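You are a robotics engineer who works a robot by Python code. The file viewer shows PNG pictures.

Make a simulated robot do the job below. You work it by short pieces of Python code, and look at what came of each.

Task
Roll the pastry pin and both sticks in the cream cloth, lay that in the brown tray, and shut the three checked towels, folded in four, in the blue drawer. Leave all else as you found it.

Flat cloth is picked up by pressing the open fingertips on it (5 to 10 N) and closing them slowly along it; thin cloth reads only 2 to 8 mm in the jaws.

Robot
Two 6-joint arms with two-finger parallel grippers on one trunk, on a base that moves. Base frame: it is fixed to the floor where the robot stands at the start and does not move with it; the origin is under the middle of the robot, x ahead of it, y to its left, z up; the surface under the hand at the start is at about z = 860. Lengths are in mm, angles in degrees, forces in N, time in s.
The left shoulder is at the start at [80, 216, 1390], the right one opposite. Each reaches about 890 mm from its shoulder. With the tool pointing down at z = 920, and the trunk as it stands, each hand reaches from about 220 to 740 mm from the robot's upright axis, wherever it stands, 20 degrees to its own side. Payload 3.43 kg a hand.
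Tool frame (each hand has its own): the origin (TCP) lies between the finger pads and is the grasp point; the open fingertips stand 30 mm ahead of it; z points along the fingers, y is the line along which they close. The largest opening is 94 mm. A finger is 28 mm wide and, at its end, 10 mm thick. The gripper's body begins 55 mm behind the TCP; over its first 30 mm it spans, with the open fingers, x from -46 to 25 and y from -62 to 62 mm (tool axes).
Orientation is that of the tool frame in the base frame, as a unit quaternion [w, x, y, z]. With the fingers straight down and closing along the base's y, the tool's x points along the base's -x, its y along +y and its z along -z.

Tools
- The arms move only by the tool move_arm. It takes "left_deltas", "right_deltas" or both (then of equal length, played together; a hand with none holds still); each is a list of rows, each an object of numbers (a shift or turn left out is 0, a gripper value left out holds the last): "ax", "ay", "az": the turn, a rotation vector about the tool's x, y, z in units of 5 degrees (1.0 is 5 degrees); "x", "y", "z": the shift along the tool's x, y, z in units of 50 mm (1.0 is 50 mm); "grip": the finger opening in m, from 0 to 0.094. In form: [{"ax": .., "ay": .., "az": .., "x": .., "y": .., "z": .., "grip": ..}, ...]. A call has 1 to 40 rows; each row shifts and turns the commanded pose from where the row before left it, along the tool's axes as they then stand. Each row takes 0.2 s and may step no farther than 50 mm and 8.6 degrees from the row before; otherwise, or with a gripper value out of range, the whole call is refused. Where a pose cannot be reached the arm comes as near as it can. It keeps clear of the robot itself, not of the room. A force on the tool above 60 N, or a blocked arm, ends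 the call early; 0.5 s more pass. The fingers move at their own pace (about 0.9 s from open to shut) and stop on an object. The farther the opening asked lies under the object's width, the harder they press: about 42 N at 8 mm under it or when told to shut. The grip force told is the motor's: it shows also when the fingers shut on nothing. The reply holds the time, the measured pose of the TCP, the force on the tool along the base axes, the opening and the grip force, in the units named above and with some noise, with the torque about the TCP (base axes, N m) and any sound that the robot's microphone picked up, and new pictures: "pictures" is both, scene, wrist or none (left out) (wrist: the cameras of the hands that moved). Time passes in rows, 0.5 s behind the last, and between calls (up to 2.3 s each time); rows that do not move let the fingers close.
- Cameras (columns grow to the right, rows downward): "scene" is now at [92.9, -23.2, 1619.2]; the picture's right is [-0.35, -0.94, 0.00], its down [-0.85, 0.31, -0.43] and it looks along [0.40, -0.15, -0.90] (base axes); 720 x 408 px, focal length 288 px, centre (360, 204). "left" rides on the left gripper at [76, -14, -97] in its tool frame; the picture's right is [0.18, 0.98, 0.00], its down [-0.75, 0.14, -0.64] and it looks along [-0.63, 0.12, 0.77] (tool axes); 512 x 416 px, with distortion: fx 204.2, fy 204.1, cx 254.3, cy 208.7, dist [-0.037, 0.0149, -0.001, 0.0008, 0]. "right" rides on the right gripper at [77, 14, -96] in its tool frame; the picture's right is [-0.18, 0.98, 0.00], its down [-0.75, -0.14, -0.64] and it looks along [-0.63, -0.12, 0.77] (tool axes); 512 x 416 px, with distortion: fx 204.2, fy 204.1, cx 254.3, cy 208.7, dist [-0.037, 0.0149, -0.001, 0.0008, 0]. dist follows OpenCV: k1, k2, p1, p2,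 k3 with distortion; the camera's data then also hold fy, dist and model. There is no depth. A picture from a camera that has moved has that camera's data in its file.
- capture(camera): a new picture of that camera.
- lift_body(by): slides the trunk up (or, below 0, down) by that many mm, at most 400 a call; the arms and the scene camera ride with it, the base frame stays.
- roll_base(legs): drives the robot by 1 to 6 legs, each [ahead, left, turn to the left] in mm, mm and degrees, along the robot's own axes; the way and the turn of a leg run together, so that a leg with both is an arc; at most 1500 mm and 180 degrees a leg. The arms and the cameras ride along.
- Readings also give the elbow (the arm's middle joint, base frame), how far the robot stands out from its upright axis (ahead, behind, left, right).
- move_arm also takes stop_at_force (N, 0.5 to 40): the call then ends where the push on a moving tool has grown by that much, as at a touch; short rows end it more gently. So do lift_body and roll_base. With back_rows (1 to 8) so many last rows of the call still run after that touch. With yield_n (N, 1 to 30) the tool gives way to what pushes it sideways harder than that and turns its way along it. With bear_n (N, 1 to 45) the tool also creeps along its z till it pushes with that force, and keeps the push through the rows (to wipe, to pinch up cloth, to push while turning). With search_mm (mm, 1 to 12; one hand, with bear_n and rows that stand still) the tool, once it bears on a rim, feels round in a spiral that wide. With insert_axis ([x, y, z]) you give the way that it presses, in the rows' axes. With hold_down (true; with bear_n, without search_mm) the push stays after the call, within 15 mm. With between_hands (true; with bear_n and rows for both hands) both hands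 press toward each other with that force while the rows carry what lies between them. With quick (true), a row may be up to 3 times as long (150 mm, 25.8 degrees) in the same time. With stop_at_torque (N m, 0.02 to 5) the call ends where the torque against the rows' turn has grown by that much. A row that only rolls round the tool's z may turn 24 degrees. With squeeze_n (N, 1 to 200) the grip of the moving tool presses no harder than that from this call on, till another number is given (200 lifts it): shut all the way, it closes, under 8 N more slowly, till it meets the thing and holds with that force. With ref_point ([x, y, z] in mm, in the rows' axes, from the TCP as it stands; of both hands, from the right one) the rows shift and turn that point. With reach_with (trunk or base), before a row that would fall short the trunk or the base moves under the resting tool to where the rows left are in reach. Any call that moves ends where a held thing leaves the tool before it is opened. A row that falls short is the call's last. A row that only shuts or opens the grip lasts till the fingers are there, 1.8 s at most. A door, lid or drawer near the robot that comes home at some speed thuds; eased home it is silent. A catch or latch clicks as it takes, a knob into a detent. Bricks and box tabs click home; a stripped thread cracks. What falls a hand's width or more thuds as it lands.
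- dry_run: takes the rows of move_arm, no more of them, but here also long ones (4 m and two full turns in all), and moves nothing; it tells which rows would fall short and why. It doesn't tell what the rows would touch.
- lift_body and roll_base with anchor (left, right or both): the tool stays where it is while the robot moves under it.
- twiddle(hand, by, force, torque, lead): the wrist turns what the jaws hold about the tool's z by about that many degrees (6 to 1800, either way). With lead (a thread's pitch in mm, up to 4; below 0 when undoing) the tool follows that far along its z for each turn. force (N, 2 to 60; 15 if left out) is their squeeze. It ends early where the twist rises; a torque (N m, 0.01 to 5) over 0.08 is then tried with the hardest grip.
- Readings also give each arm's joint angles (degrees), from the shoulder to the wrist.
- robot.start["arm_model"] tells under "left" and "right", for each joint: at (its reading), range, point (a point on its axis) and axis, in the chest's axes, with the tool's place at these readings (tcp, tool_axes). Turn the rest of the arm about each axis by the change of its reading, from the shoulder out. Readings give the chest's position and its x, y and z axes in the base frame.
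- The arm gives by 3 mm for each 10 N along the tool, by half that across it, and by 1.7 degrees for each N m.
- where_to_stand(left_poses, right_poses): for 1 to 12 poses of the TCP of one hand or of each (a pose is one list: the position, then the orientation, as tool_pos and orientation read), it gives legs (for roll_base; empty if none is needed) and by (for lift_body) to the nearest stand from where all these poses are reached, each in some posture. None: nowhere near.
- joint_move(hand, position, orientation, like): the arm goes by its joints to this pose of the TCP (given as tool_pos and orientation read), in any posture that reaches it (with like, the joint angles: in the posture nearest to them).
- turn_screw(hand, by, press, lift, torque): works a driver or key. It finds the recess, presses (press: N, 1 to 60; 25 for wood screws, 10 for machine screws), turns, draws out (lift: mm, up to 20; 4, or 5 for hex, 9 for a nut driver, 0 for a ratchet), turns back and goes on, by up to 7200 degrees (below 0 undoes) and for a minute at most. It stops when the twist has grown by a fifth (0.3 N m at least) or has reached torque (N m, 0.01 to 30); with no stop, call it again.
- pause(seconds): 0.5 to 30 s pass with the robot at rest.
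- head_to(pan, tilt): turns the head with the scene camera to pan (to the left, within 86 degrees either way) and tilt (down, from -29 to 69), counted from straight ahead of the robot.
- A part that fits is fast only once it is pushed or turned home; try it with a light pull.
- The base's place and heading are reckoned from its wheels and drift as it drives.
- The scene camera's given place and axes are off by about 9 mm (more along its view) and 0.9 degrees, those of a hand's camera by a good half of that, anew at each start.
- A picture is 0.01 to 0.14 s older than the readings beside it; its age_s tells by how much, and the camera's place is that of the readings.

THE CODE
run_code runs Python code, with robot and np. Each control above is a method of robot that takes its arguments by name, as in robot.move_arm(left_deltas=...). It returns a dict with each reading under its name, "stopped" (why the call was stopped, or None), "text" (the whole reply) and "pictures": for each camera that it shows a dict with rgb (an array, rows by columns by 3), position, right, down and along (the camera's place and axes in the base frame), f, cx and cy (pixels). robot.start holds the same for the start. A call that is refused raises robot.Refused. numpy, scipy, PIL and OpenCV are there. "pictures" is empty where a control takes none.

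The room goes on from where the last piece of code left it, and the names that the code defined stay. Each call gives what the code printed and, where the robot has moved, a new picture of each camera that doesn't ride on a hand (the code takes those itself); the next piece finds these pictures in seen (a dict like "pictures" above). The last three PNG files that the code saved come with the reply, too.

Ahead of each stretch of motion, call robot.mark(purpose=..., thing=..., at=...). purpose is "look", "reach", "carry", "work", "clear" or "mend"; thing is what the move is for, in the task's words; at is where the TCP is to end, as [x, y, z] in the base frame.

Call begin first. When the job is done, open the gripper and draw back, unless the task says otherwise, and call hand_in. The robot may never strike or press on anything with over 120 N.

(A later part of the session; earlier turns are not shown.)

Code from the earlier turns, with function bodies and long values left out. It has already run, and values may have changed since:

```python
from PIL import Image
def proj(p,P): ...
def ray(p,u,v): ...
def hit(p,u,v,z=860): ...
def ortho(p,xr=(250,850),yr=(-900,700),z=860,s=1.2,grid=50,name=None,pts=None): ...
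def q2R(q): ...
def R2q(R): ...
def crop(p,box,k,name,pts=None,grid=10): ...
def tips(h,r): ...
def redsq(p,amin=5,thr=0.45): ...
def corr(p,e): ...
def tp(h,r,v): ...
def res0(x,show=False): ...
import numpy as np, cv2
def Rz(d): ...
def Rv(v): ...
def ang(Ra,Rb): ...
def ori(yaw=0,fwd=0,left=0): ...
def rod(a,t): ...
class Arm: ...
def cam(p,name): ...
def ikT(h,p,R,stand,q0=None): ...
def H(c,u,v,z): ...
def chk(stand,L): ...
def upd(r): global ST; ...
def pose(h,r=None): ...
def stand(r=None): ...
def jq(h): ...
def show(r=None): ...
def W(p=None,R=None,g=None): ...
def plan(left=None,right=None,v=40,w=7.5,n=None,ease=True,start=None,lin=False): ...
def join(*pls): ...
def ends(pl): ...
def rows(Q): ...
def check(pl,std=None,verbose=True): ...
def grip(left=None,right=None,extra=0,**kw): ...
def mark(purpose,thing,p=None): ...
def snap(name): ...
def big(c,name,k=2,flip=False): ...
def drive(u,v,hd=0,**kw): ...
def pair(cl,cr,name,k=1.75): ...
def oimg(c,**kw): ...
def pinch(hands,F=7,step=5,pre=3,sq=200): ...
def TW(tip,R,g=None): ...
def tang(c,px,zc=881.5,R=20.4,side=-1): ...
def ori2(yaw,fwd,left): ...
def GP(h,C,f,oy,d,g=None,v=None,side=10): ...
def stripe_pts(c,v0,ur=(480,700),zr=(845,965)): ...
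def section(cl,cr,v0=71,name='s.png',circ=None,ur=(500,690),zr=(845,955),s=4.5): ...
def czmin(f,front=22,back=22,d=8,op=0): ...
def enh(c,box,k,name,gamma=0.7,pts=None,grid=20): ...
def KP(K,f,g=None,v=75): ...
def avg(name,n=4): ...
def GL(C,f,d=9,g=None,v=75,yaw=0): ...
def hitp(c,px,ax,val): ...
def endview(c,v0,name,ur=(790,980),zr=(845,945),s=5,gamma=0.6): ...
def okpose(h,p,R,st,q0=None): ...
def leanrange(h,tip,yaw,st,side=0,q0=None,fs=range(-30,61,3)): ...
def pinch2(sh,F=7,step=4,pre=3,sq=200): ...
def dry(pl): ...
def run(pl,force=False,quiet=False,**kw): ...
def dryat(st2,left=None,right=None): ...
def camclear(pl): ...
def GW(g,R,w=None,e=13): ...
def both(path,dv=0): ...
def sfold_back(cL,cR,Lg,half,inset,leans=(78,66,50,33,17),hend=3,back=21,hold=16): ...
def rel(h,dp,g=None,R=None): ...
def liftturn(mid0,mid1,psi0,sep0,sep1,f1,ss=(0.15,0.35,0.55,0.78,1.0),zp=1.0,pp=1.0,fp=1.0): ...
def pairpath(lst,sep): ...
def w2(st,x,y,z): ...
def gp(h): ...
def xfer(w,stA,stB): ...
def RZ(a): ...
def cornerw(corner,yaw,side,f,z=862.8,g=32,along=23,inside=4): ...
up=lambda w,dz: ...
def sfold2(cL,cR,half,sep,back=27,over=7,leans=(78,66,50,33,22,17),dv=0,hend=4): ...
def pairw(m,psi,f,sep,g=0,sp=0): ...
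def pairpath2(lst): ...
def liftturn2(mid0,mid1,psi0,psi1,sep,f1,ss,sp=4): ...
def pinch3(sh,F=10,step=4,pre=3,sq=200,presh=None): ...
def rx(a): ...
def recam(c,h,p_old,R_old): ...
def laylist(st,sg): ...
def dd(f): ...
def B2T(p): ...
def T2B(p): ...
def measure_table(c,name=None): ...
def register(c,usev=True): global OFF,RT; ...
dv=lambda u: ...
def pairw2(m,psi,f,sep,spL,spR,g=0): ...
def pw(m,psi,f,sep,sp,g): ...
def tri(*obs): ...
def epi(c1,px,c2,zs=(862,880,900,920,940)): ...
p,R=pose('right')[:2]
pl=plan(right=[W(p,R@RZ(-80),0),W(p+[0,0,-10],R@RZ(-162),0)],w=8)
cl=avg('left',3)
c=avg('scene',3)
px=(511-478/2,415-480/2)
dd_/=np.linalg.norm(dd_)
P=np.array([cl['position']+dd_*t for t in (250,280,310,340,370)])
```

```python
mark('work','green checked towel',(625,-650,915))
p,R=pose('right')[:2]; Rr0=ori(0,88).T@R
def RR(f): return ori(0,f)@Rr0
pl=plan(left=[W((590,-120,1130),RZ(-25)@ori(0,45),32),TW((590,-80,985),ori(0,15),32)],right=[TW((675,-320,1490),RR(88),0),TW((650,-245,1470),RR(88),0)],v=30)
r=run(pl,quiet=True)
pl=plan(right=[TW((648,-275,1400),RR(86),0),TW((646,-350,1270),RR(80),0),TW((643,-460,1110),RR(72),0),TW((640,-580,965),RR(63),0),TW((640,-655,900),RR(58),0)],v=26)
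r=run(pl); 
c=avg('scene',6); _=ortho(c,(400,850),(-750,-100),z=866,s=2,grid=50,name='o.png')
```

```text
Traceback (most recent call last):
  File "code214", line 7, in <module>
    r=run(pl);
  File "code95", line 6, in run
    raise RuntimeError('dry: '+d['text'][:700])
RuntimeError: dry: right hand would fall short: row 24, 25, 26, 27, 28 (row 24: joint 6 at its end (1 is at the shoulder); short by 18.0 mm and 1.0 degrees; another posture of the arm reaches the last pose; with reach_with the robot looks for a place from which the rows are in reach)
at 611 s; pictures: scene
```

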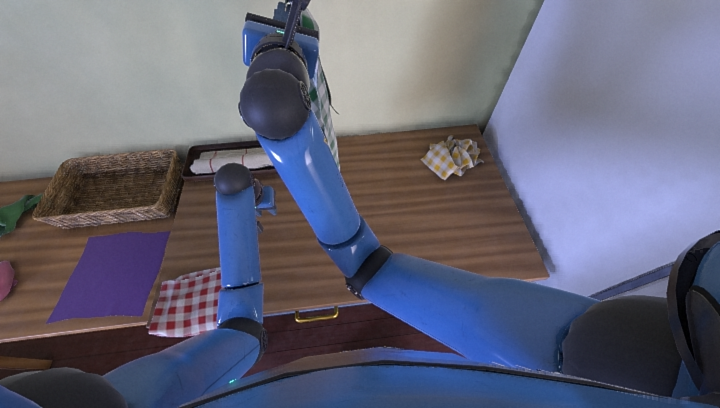

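```python
c=avg('scene',4); big(c,'s.png',2)
cl=avg('left',2); cr=avg('right',2); pair(cl,cr,'p.png')
show(); print(stand()); print(np.round(Rr0,2)); print(np.round(pose('right')[1],2))
_=ortho(c,(250,1000),(-950,350),name='o.png',s=1.0)
```

```text
left p [ 583.4  -80.3 1013.7] z [ 0.26  0.01 -0.96] y [0.   1.   0.01] w 31.7 gf 0.0 F [1.  0.1 1.6] q [   1   12  104    0 -101   -2]
right p [ 620.6 -244.6 1471. ] z [ 1.    0.   -0.03] y [-0.01 -0.95 -0.31] w 1.9 gf 42.3 F [-0.6 -1.8 -5.2] q [ -42   39  120  -45  -77 -147]
stand [  37.7 -307.5    0.8 1450.9] t 610.8 stopped None ["left joints allow a turn about the tool's z of: [170.0, -170.0]", "right joints allow a turn about the tool's z of: [320.0, -20.0]"]
(np.float64(37.7407724830173), np.float64(-307.5331574191948), np.float64(0.7591882801215871), np.float64(1450.8999999999999))
[[-0.95  0.31 -0.  ]
 [-0.31 -0.95  0.  ]
 [-0.    0.    1.  ]]
[[ 0.03 -0.01  1.  ]
 [-0.31 -0.95  0.  ]
 [ 0.95 -0.31 -0.03]]
at 614 s; pictures: s.png, p.png, o.png
```

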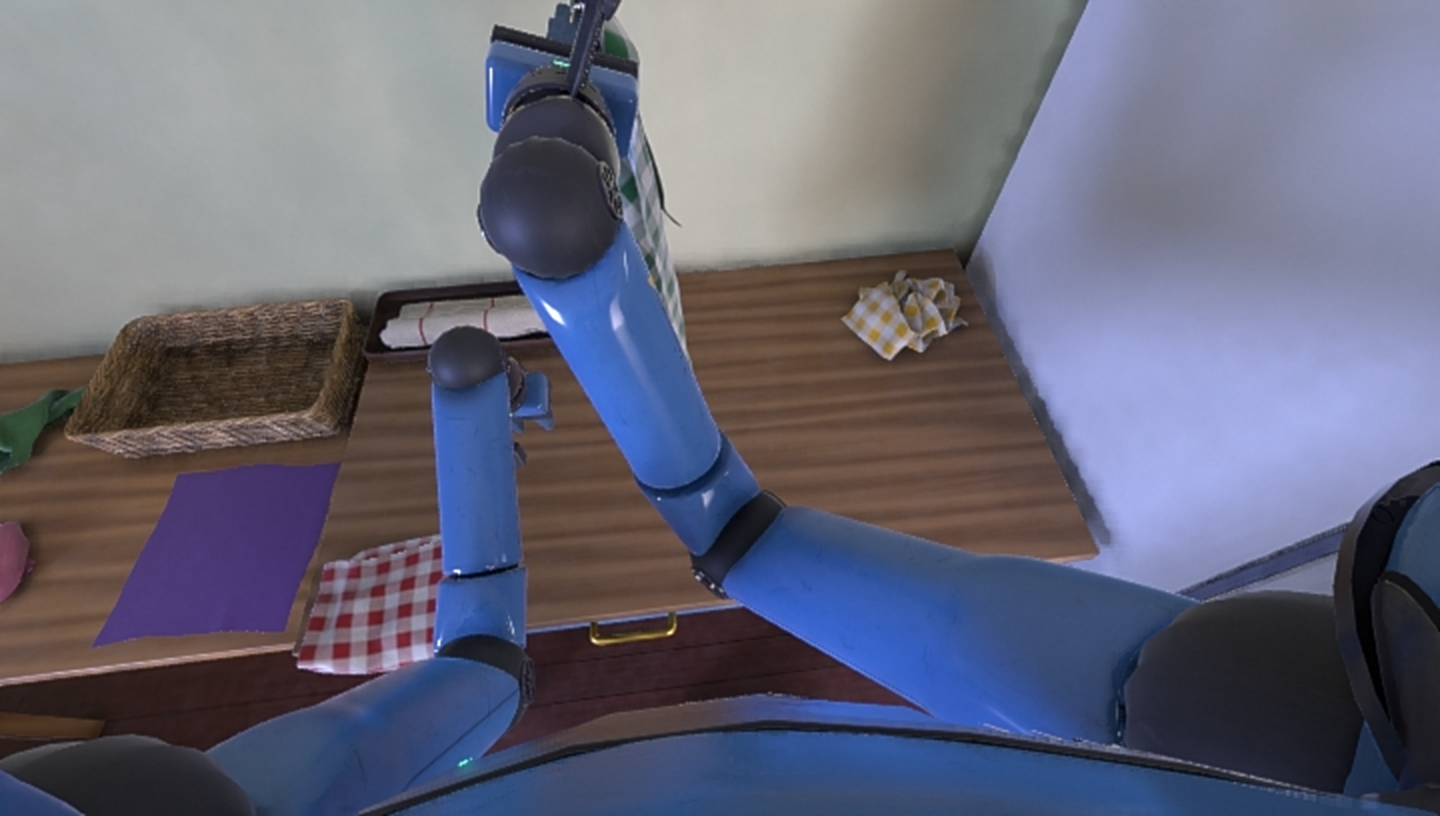

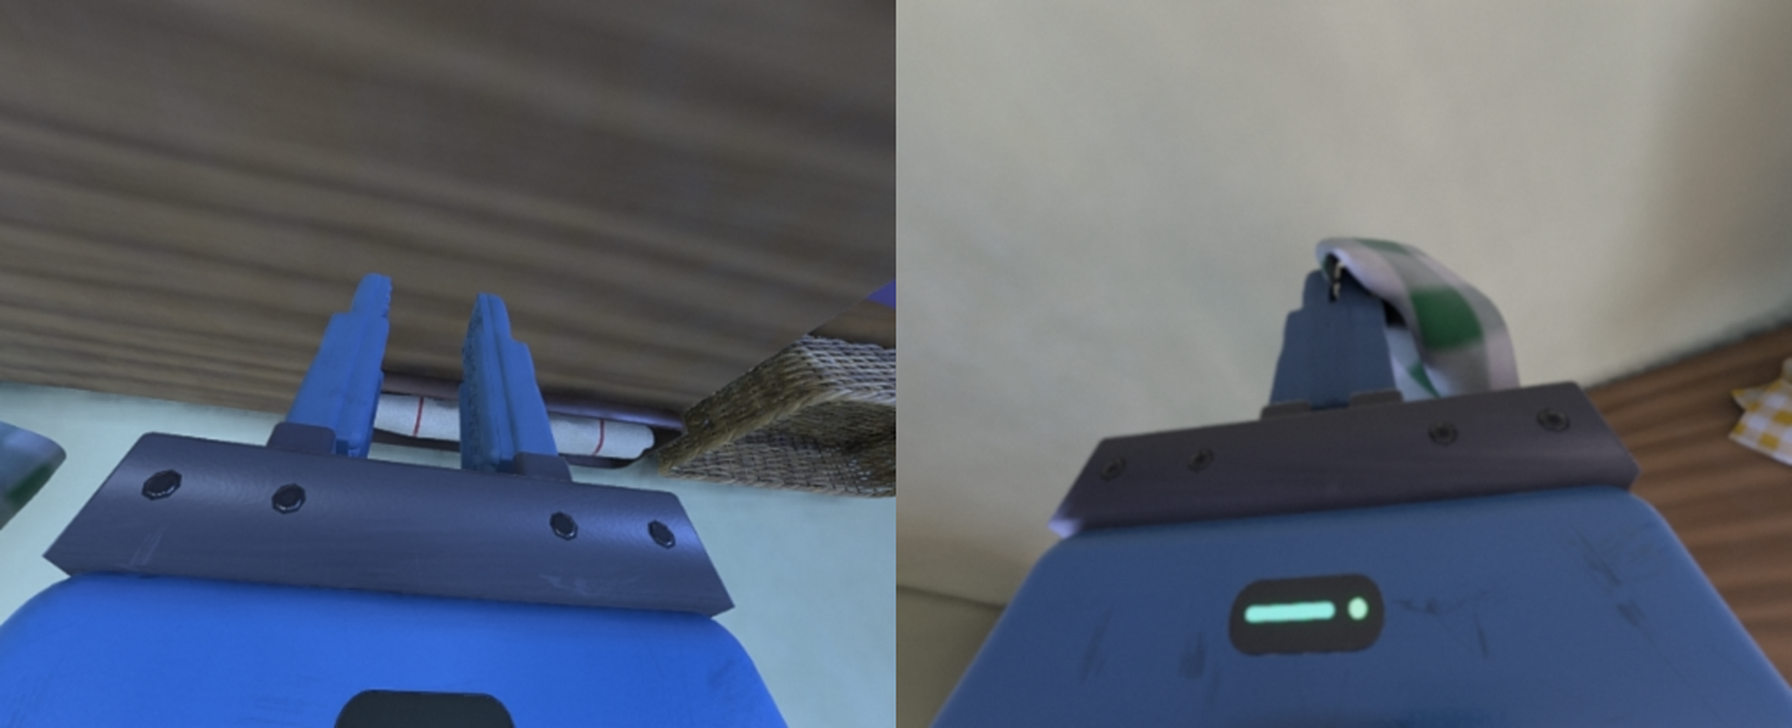

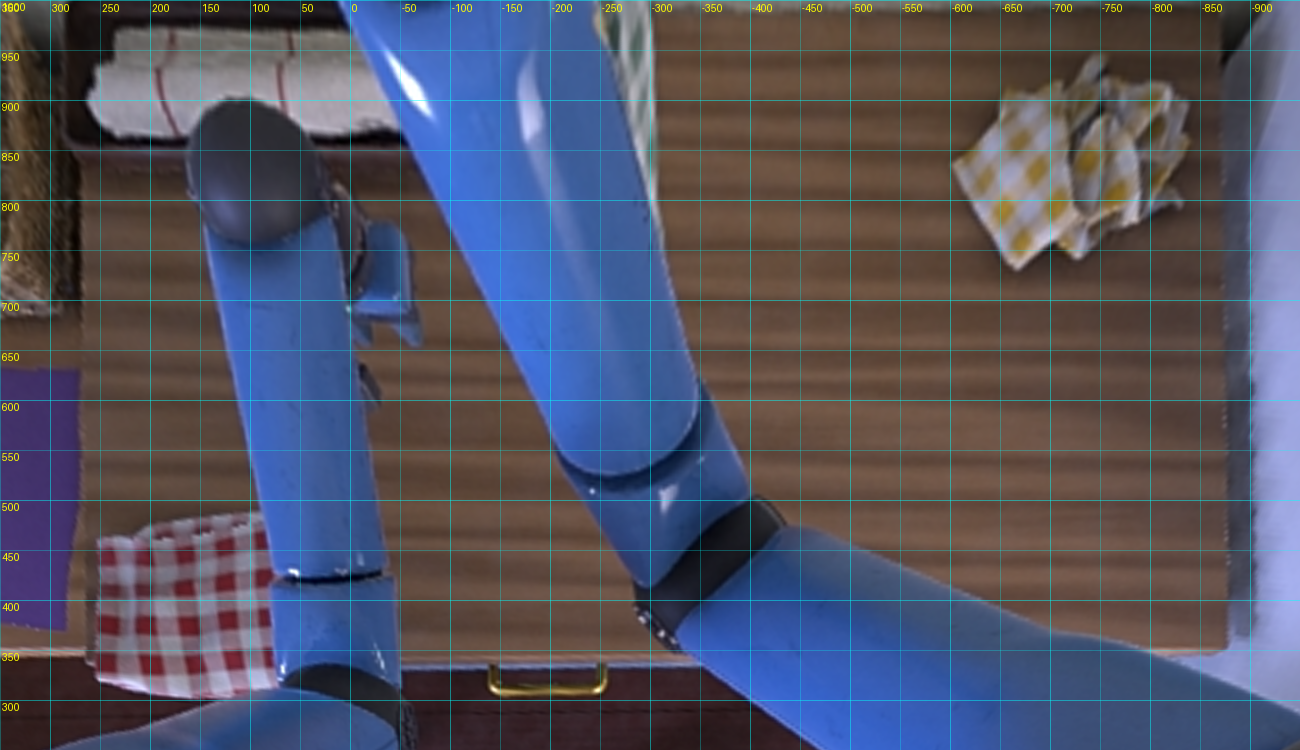

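```python
def wp(k):
    return [TW((648,-275,1400),RR(86)@RZ(k*0.15),0),TW((646,-350,1270),RR(82)@RZ(k*0.4),0),TW((643,-460,1110),RR(74)@RZ(k*0.7),0),TW((640,-580,965),RR(64)@RZ(k*0.9),0),TW((640,-655,900),RR(58)@RZ(k),0)]
for k in (20,30,40,60):
    pl=plan(right=wp(k),v=35)
    print(k,len(pl['right']),camclear(pl)); d=dry(pl)
    print(np.round(wp(k)[-1][1],2))
```

```text
20 23 150.41578076652752
DRY: right hand would fall short: row 20, 21 (row 20: joint 6 at its end (1 is at the shoulder); short by 11.0 mm and 1.0 degrees; another posture of the arm reaches the last pose; with reach_with the robot looks for a place from which the rows are in reach)
[[ 0.42 -0.33  0.85]
 [-0.62 -0.78  0.  ]
 [ 0.67 -0.53 -0.53]]
30 23 141.1954575482181
DRY: every row is in reach
[[ 0.35 -0.39  0.85]
 [-0.75 -0.67  0.  ]
 [ 0.56 -0.63 -0.53]]
40 23 130.94199391956738
DRY: every row is in reach
[[ 0.28 -0.45  0.85]
 [-0.85 -0.53  0.  ]
 [ 0.45 -0.72 -0.53]]
60 23 108.60375591843786
DRY: every row is in reach
[[ 0.11 -0.52  0.85]
 [-0.98 -0.2   0.  ]
 [ 0.17 -0.83 -0.53]]
at 614 s; pictures: scene
```

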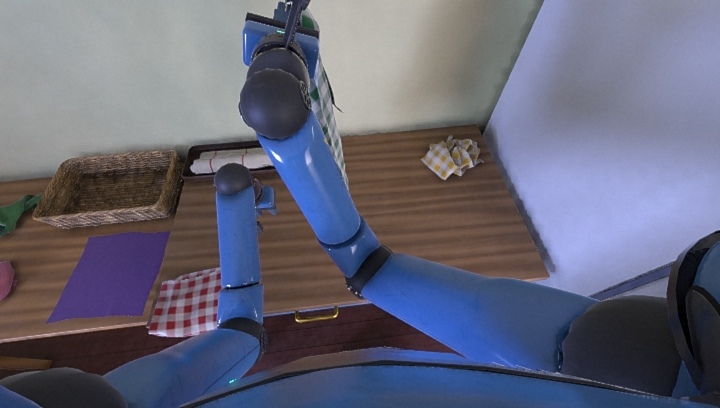

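```python
mark('work','green checked towel',(640,-655,900))
pl=plan(right=wp(32),v=35)
run(pl)
c=avg('scene',4); big(c,'s.png',2)
cl=avg('left',2); cr=avg('right',2); pair(cl,cr,'p.png')
_=ortho(c,(400,950),(-850,0),name='o.png',s=1.7)
```

```text
check right rows 22 err 1.9@22 min [ -42.   -8.   86.  -45.  -77. -172.] max [  23.   39.  127.   35.  -31. -120.] dq 8 elbow zmin 1087 lowest 879.6
Traceback (most recent call last):
  File "code218", line 4, in <module>
    run(pl)
    ~~~^^^^
  File "code95", line 7, in run
    return _run0(pl,force=force,quiet=quiet,**kw)
RuntimeError: out of reach
at 614 s; pictures: scene
```

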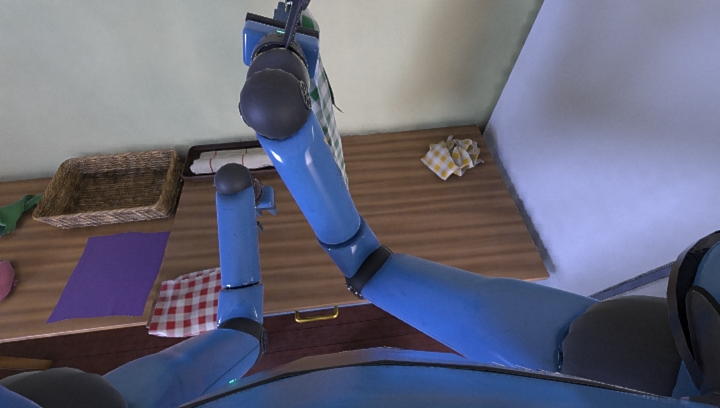

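```python
pl=plan(right=wp(42),v=35)
run(pl)
c=avg('scene',4); big(c,'s.png',2)
cl=avg('left',2); cr=avg('right',2); pair(cl,cr,'p.png')
_=ortho(c,(400,950),(-850,0),name='o.png',s=1.7)
```

```text
check right rows 22 err 0.0@16 min [ -42.   -8.   86.  -45.  -77. -163.] max [  23.   39.  127.   35.  -31. -114.] dq 8 elbow zmin 1087 lowest 879.9
left p [ 583.2  -80.7 1014.1] z [ 0.26  0.   -0.96] y [0.01 1.   0.  ] w 31.7 gf 0.1 F [0.8 0.3 1.2] q [   1   12  104    0 -101   -2]
right p [ 613.3 -655.6  916.6] z [ 0.85  0.   -0.53] y [-0.46 -0.5  -0.74] w 1.9 gf 42.0 F [ 0.9 -0.3 -4.7] q [  24   -1   86   35  -35 -163]
stand [  37.4 -307.7    0.8 1450.9] t 619.2 stopped None ["right joints allow a turn about the tool's z of: [330.0, -10.0]"]
at 619 s; pictures: scene, s.png, p.png, o.png
```

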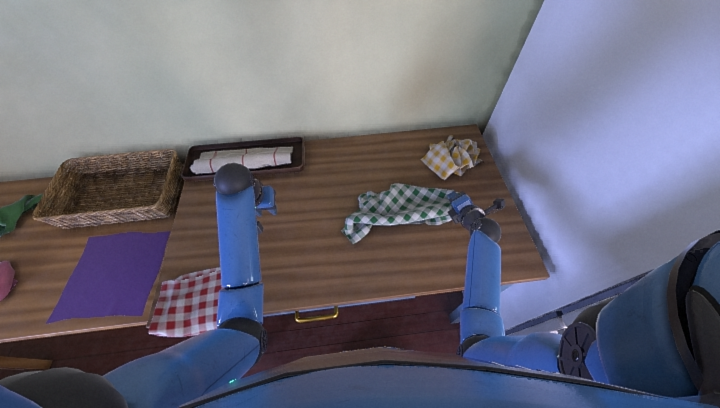

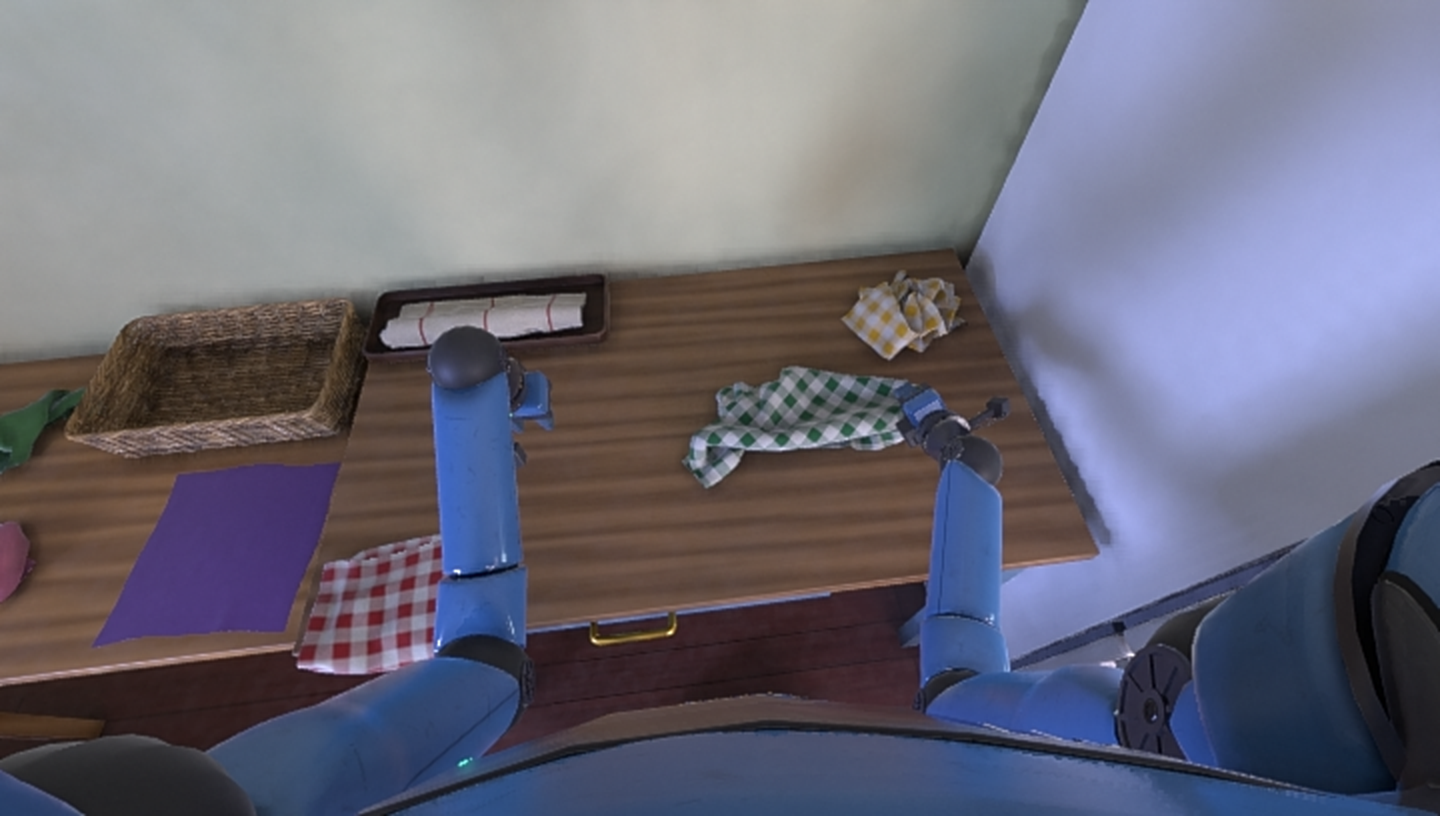

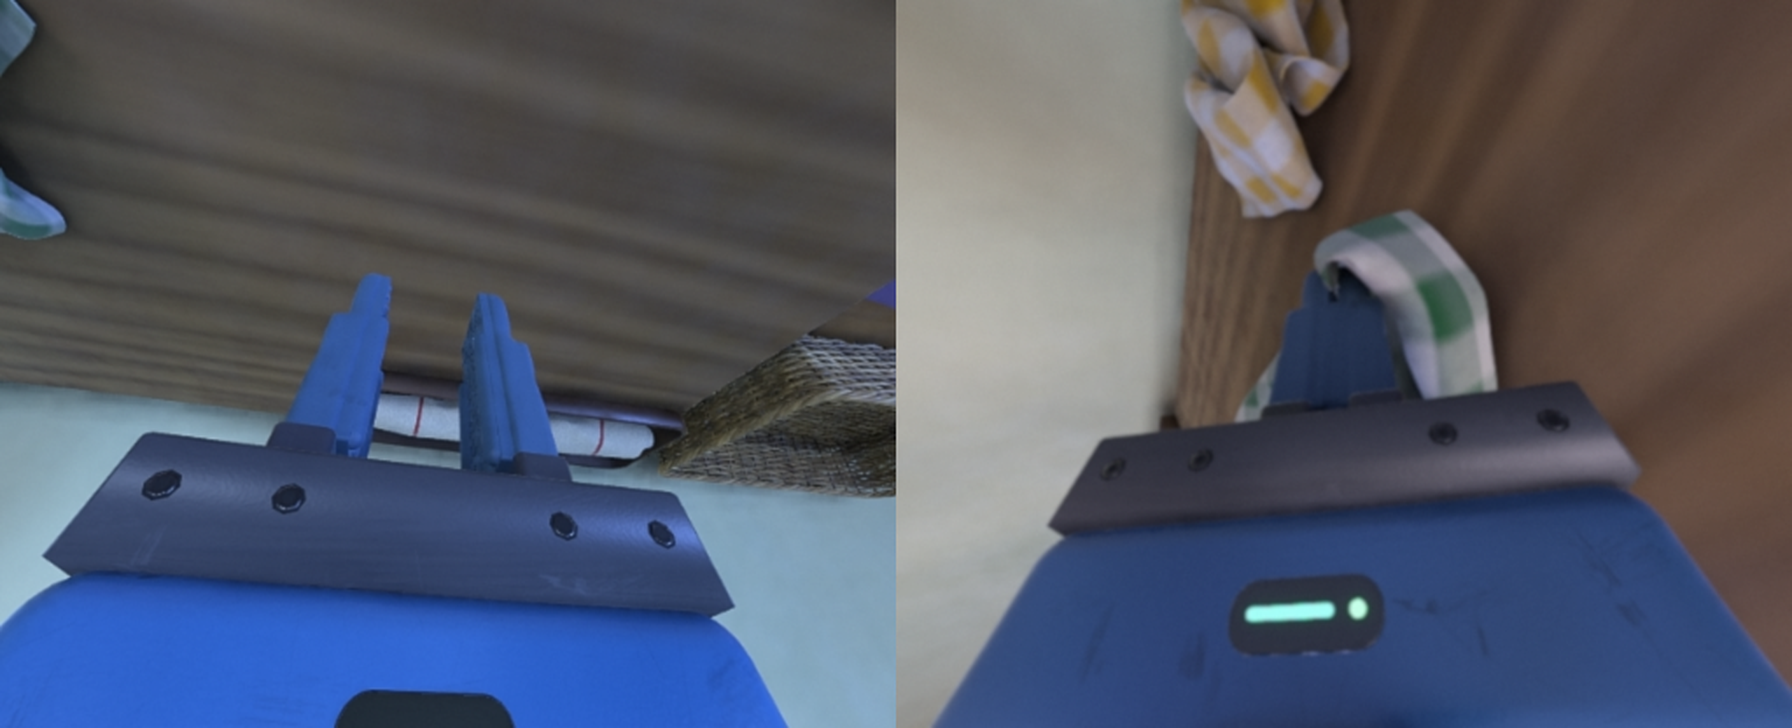

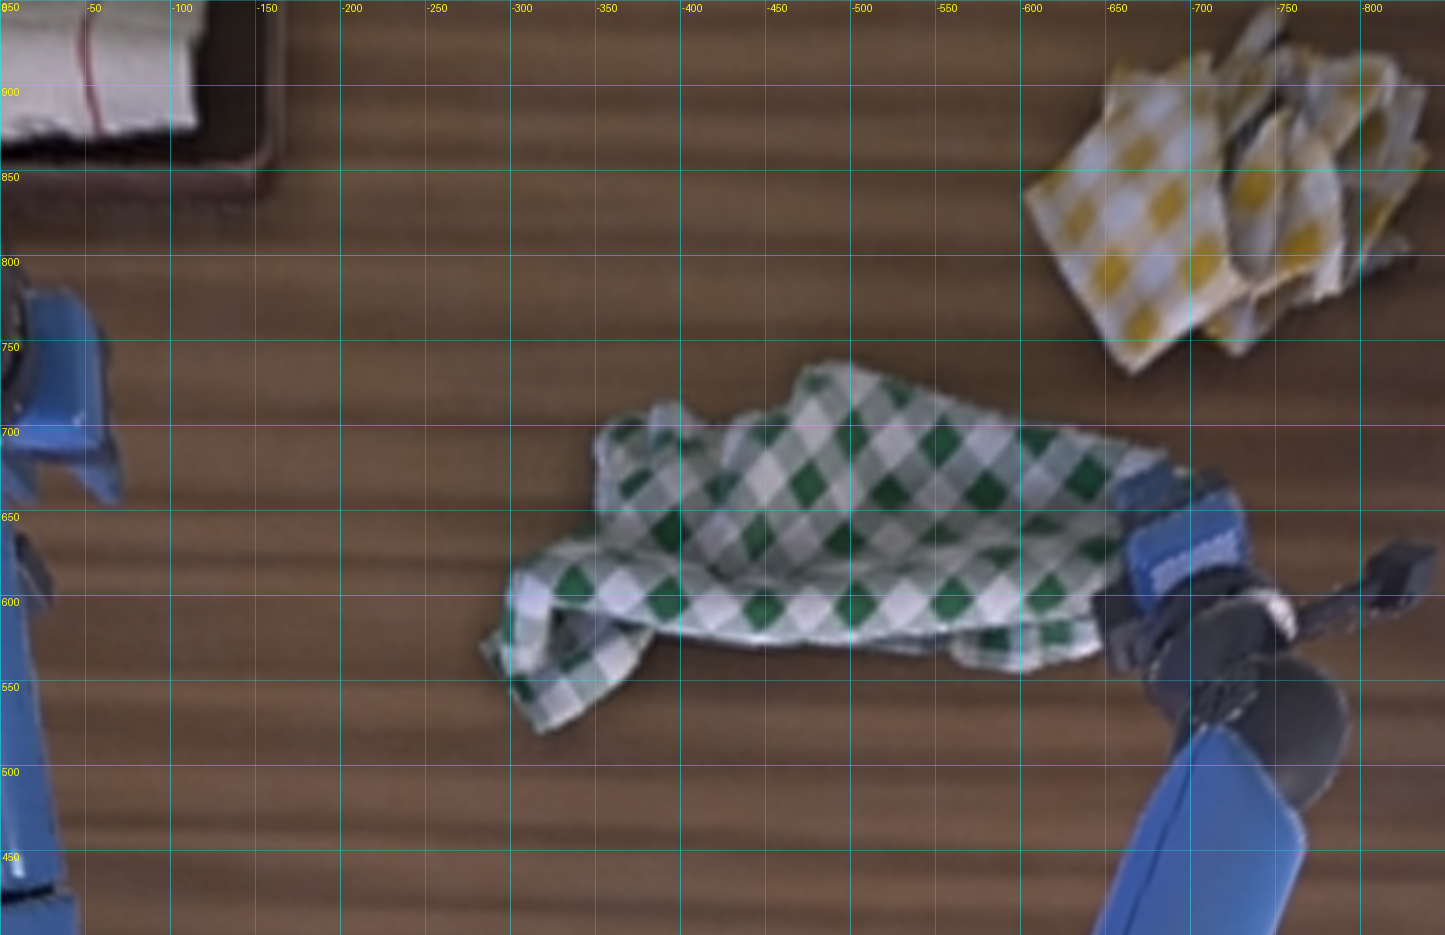

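```python
c=avg('scene',8)
_=enh(c,(330,165,480,255),9,'e.png',gamma=0.8)
_=ortho(c,(480,780),(-740,-260),z=868,name='o.png',s=3.0,grid=50)
```

```text
at 619 s; pictures: e.png, o.png
```

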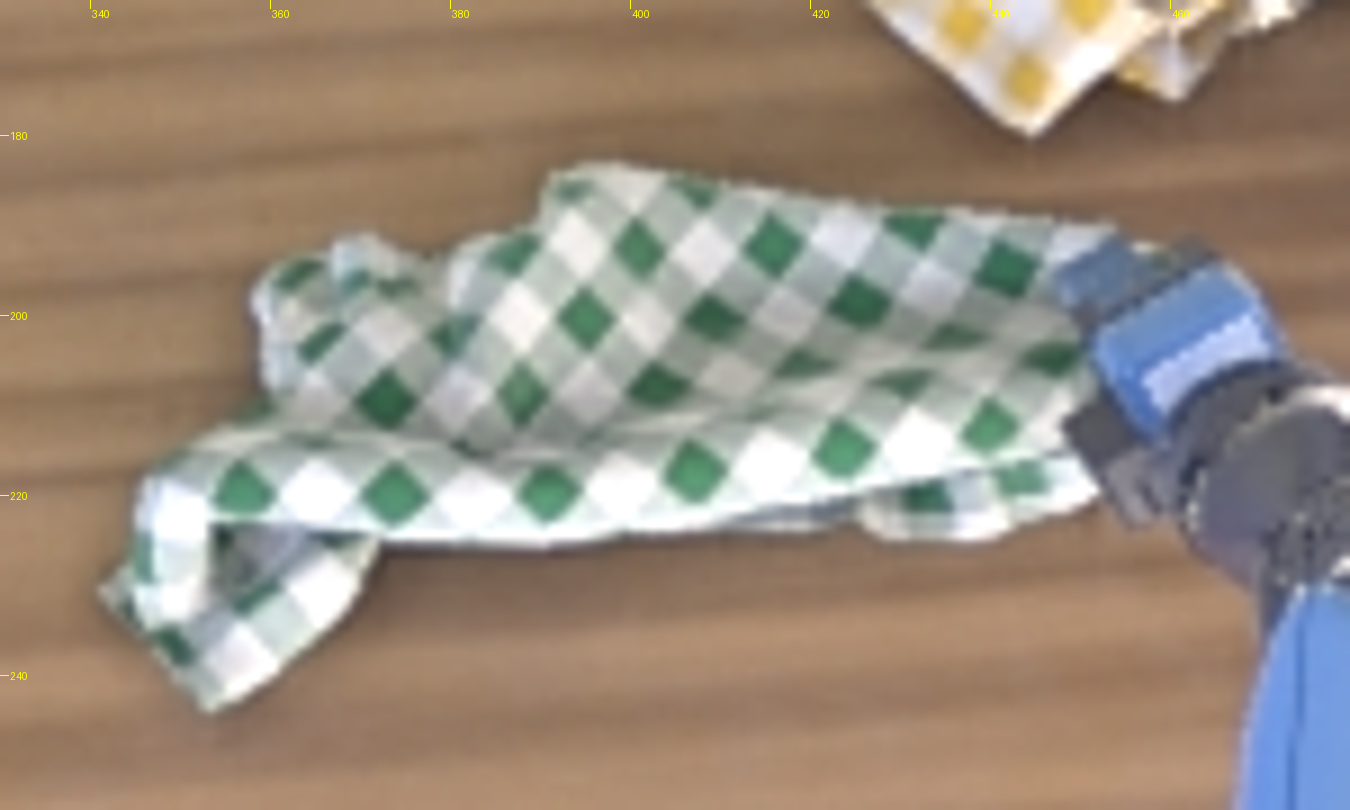

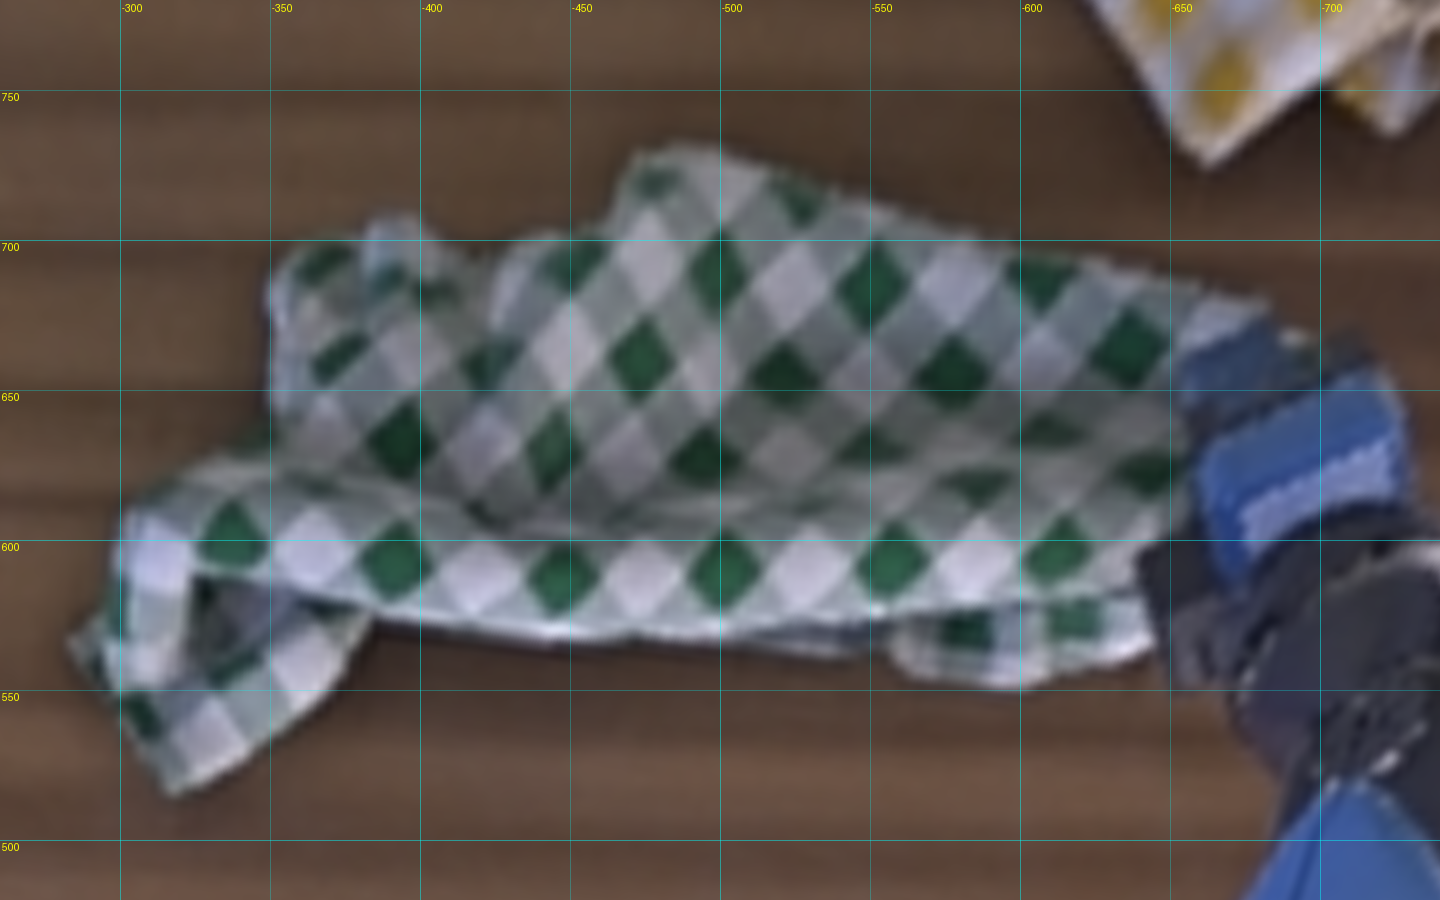

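```python
S=hit(c,353.3,244.2,z=862); print(S)
w,e=cornerw(S[:2],126,+1,0,z=863,along=24)
mark('reach','green checked towel',w[0])
pl=plan(left=[up(w,75)],v=40,w=8.4)
run(pl)
cl=avg('left',4); big(cl,'l.png',2.4)
_=ortho(cl,(460,660),(-420,-220),z=862,name='o.png',s=5,grid=20)
```

```text
[ 517.28450518 -317.36409113  862.        ]
 check left rows 17 err 0.1@1 min [ -28.   12.   85.   -7. -107.   -2.] max [   1.   20.  104.    0. -101.  153.] dq 10 elbow zmin 1104 lowest 938.0
left p [ 539.1 -306.5  968.7] z [-0. -0. -1.] y [-0.81 -0.59  0.  ] w 31.7 gf 0.0 F [ 1.2  1.2 -0.4] q [ -28   20   86    0 -106  153]
right p [ 613.3 -655.5  916.7] z [ 0.85  0.   -0.53] y [-0.46 -0.5  -0.74] w 1.9 gf 42.5 F [ 1.  -0.3 -4.8] q [  23   -1   86   35  -34 -163]
stand [  37.5 -307.9    0.8 1450.9] t 623.0 stopped None ["left joints allow a turn about the tool's z of: [320.0, -20.0]"]
at 623 s; pictures: scene, l.png, o.png
```

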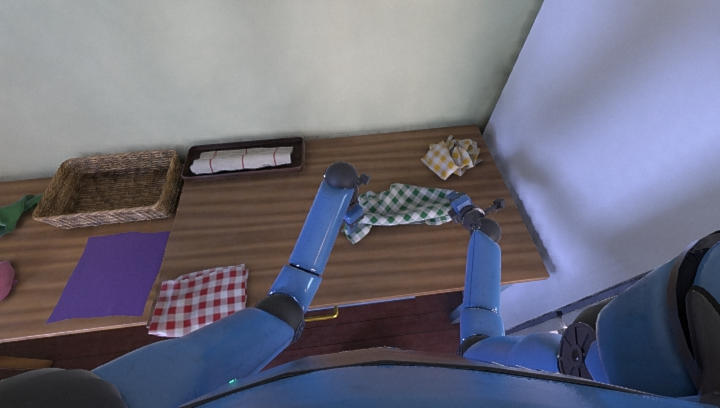

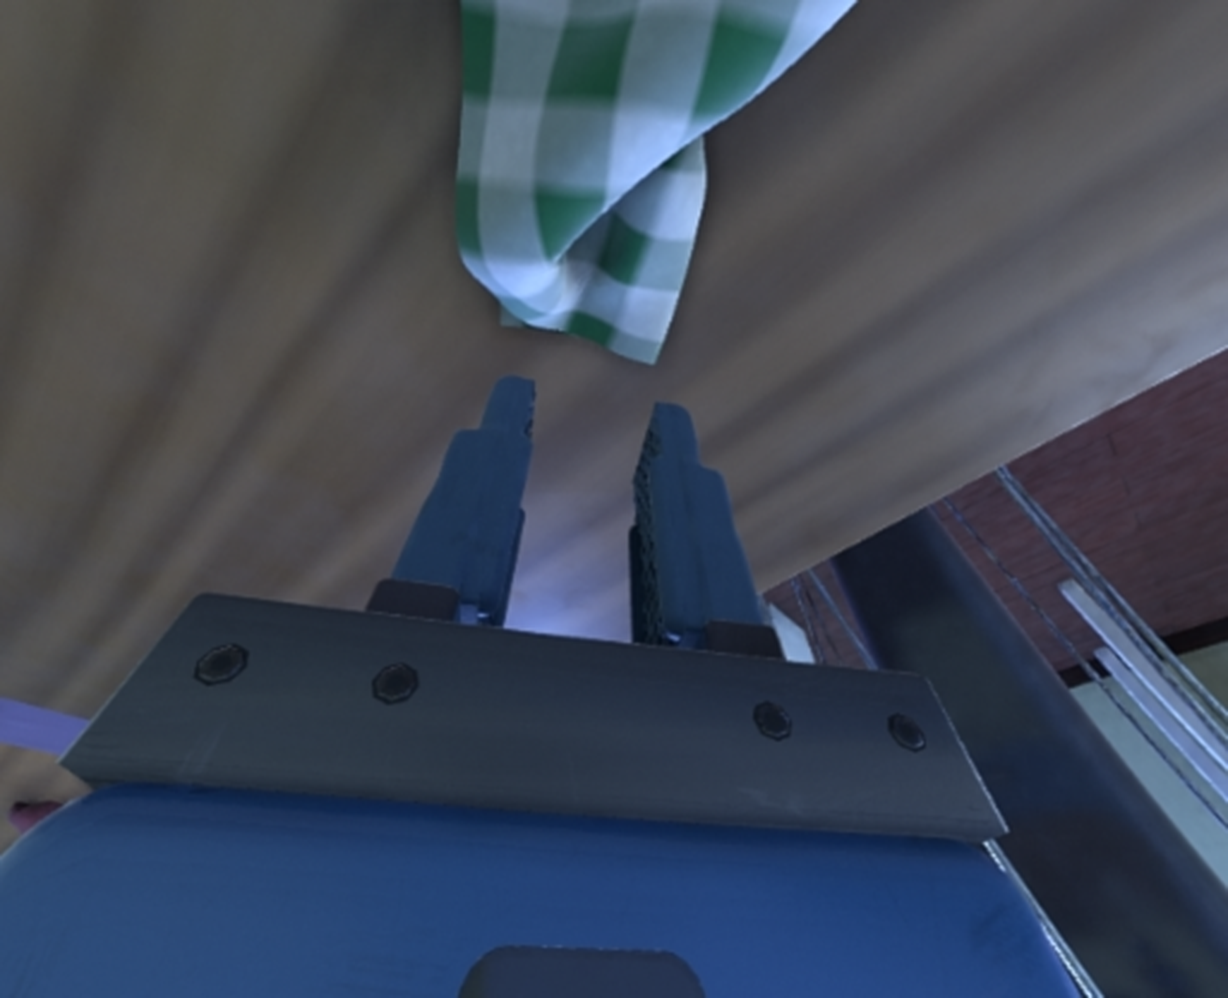

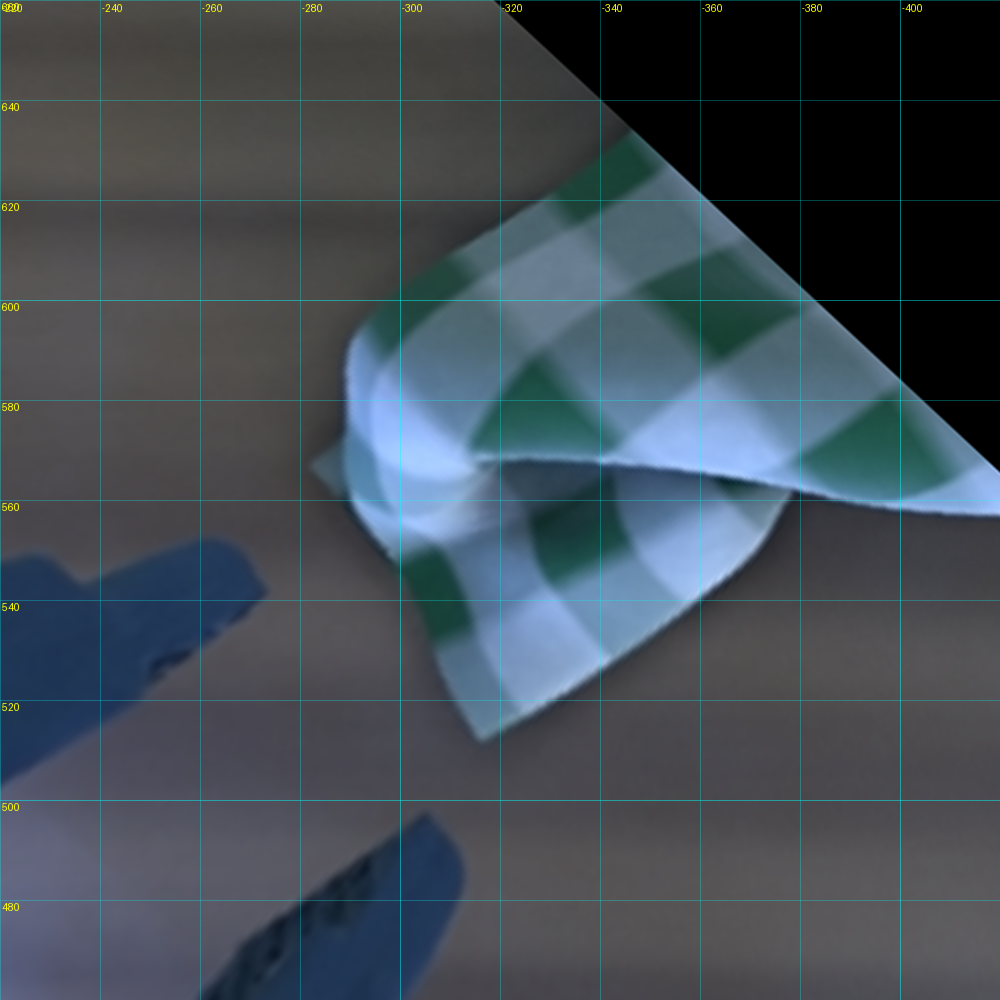

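```python
w,e=cornerw((512.5,-316.3),118,+1,0,z=863,along=22,inside=3)
mark('reach','green checked towel',w[0])
run(plan(left=[up(w,25),w],v=22),quiet=True)
pinch3({'left':-11*e},F=8)
cl=avg('left',3); big(cl,'l.png',2)
```

```text
left p [ 542.7 -304.3  892.5] z [ 0. -0. -1.] y [-0.88 -0.47 -0.  ] w 7.2 gf 22.7 F [-3.5 -2.3  7. ] q [-27  20  72   0 -92 144]
right p [ 612.4 -655.6  916.9] z [ 0.85 -0.   -0.53] y [-0.46 -0.5  -0.74] w 1.9 gf 41.8 F [ 0.5 -0.5 -4.7] q [  23   -1   86   35  -34 -163]
stand [  36.6 -308.1    0.8 1450.9] t 626.6 stopped None ["left joints allow a turn about the tool's z of: [310.0, -20.0]"]
at 627 s; pictures: scene, l.png
```

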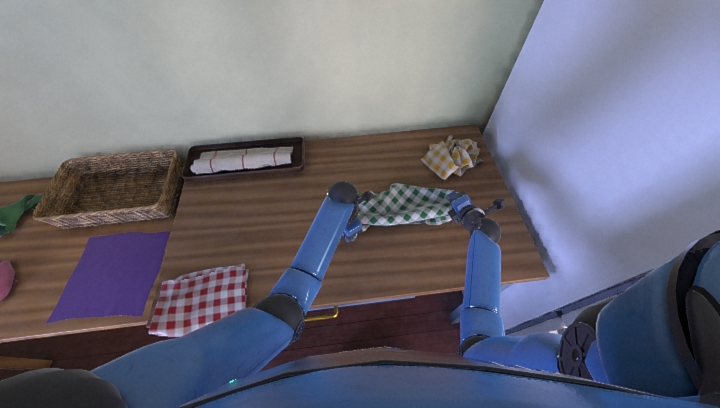

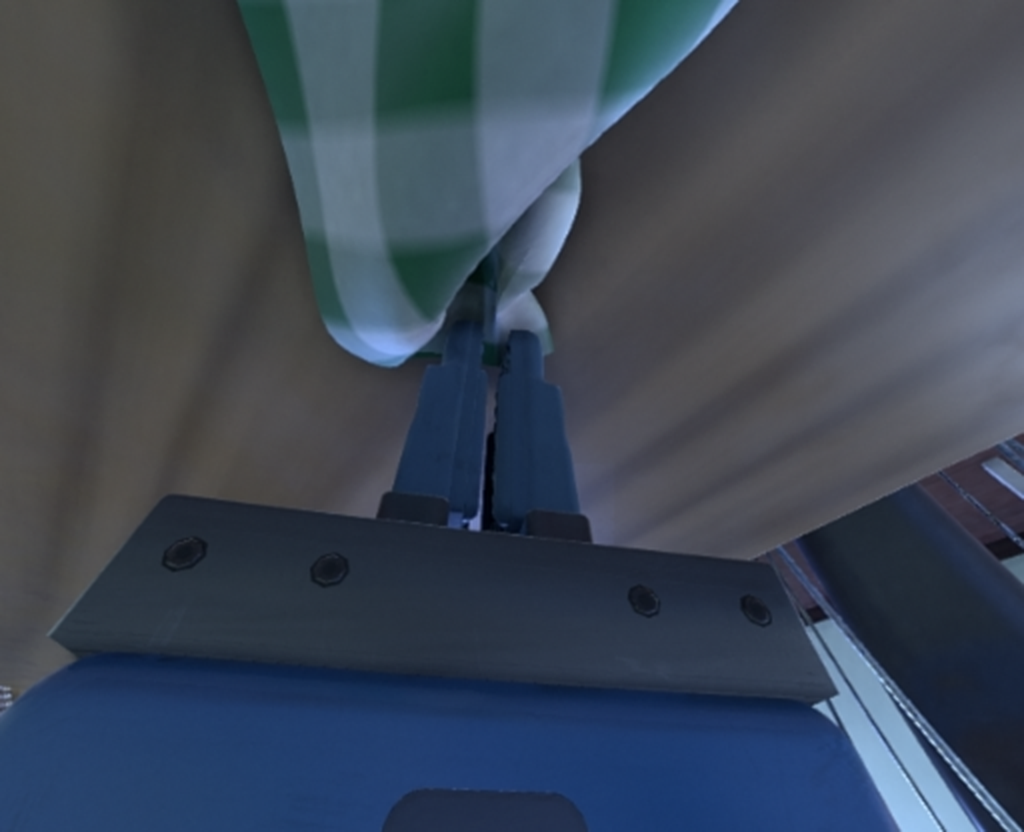

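```python
mark('work','green checked towel',(560,-280,960))
p,R=pose('left')[:2]
run(plan(left=[W(p+[0,0,2],R,0),W(p+[2,3,12],R,0),W(p+[15,28,70],RZ(-12)@R,0)],v=14))
cl=avg('left',3); c=avg('scene',4); big(cl,'l.png',2)
_=enh(c,(310,150,490,265),7,'e.png',gamma=0.8)
```

```text
check left rows 8 err 0.2@3 min [ -27.   20.   72.    0. -104.  128.] max [-23.  21.  83.   0. -92. 144.] dq 4 elbow zmin 1124 lowest 862.4
left p [ 558.3 -274.6  959. ] z [-0. -0. -1.] y [-0.96 -0.28  0.  ] w 7.2 gf 22.8 F [-2.3 -0.2 -0.7] q [ -23   21   83    0 -104  128]
right p [ 613.  -655.4  916.6] z [ 0.85  0.   -0.53] y [-0.46 -0.5  -0.74] w 1.9 gf 42.2 F [ 0.1 -0.3 -5.1] q [  23   -1   86   35  -34 -163]
stand [  37.5 -307.8    0.8 1450.9] t 628.6 stopped None ["left joints allow a turn about the tool's z of: [300.0, -40.0]"]
at 629 s; pictures: scene, l.png, e.png
```

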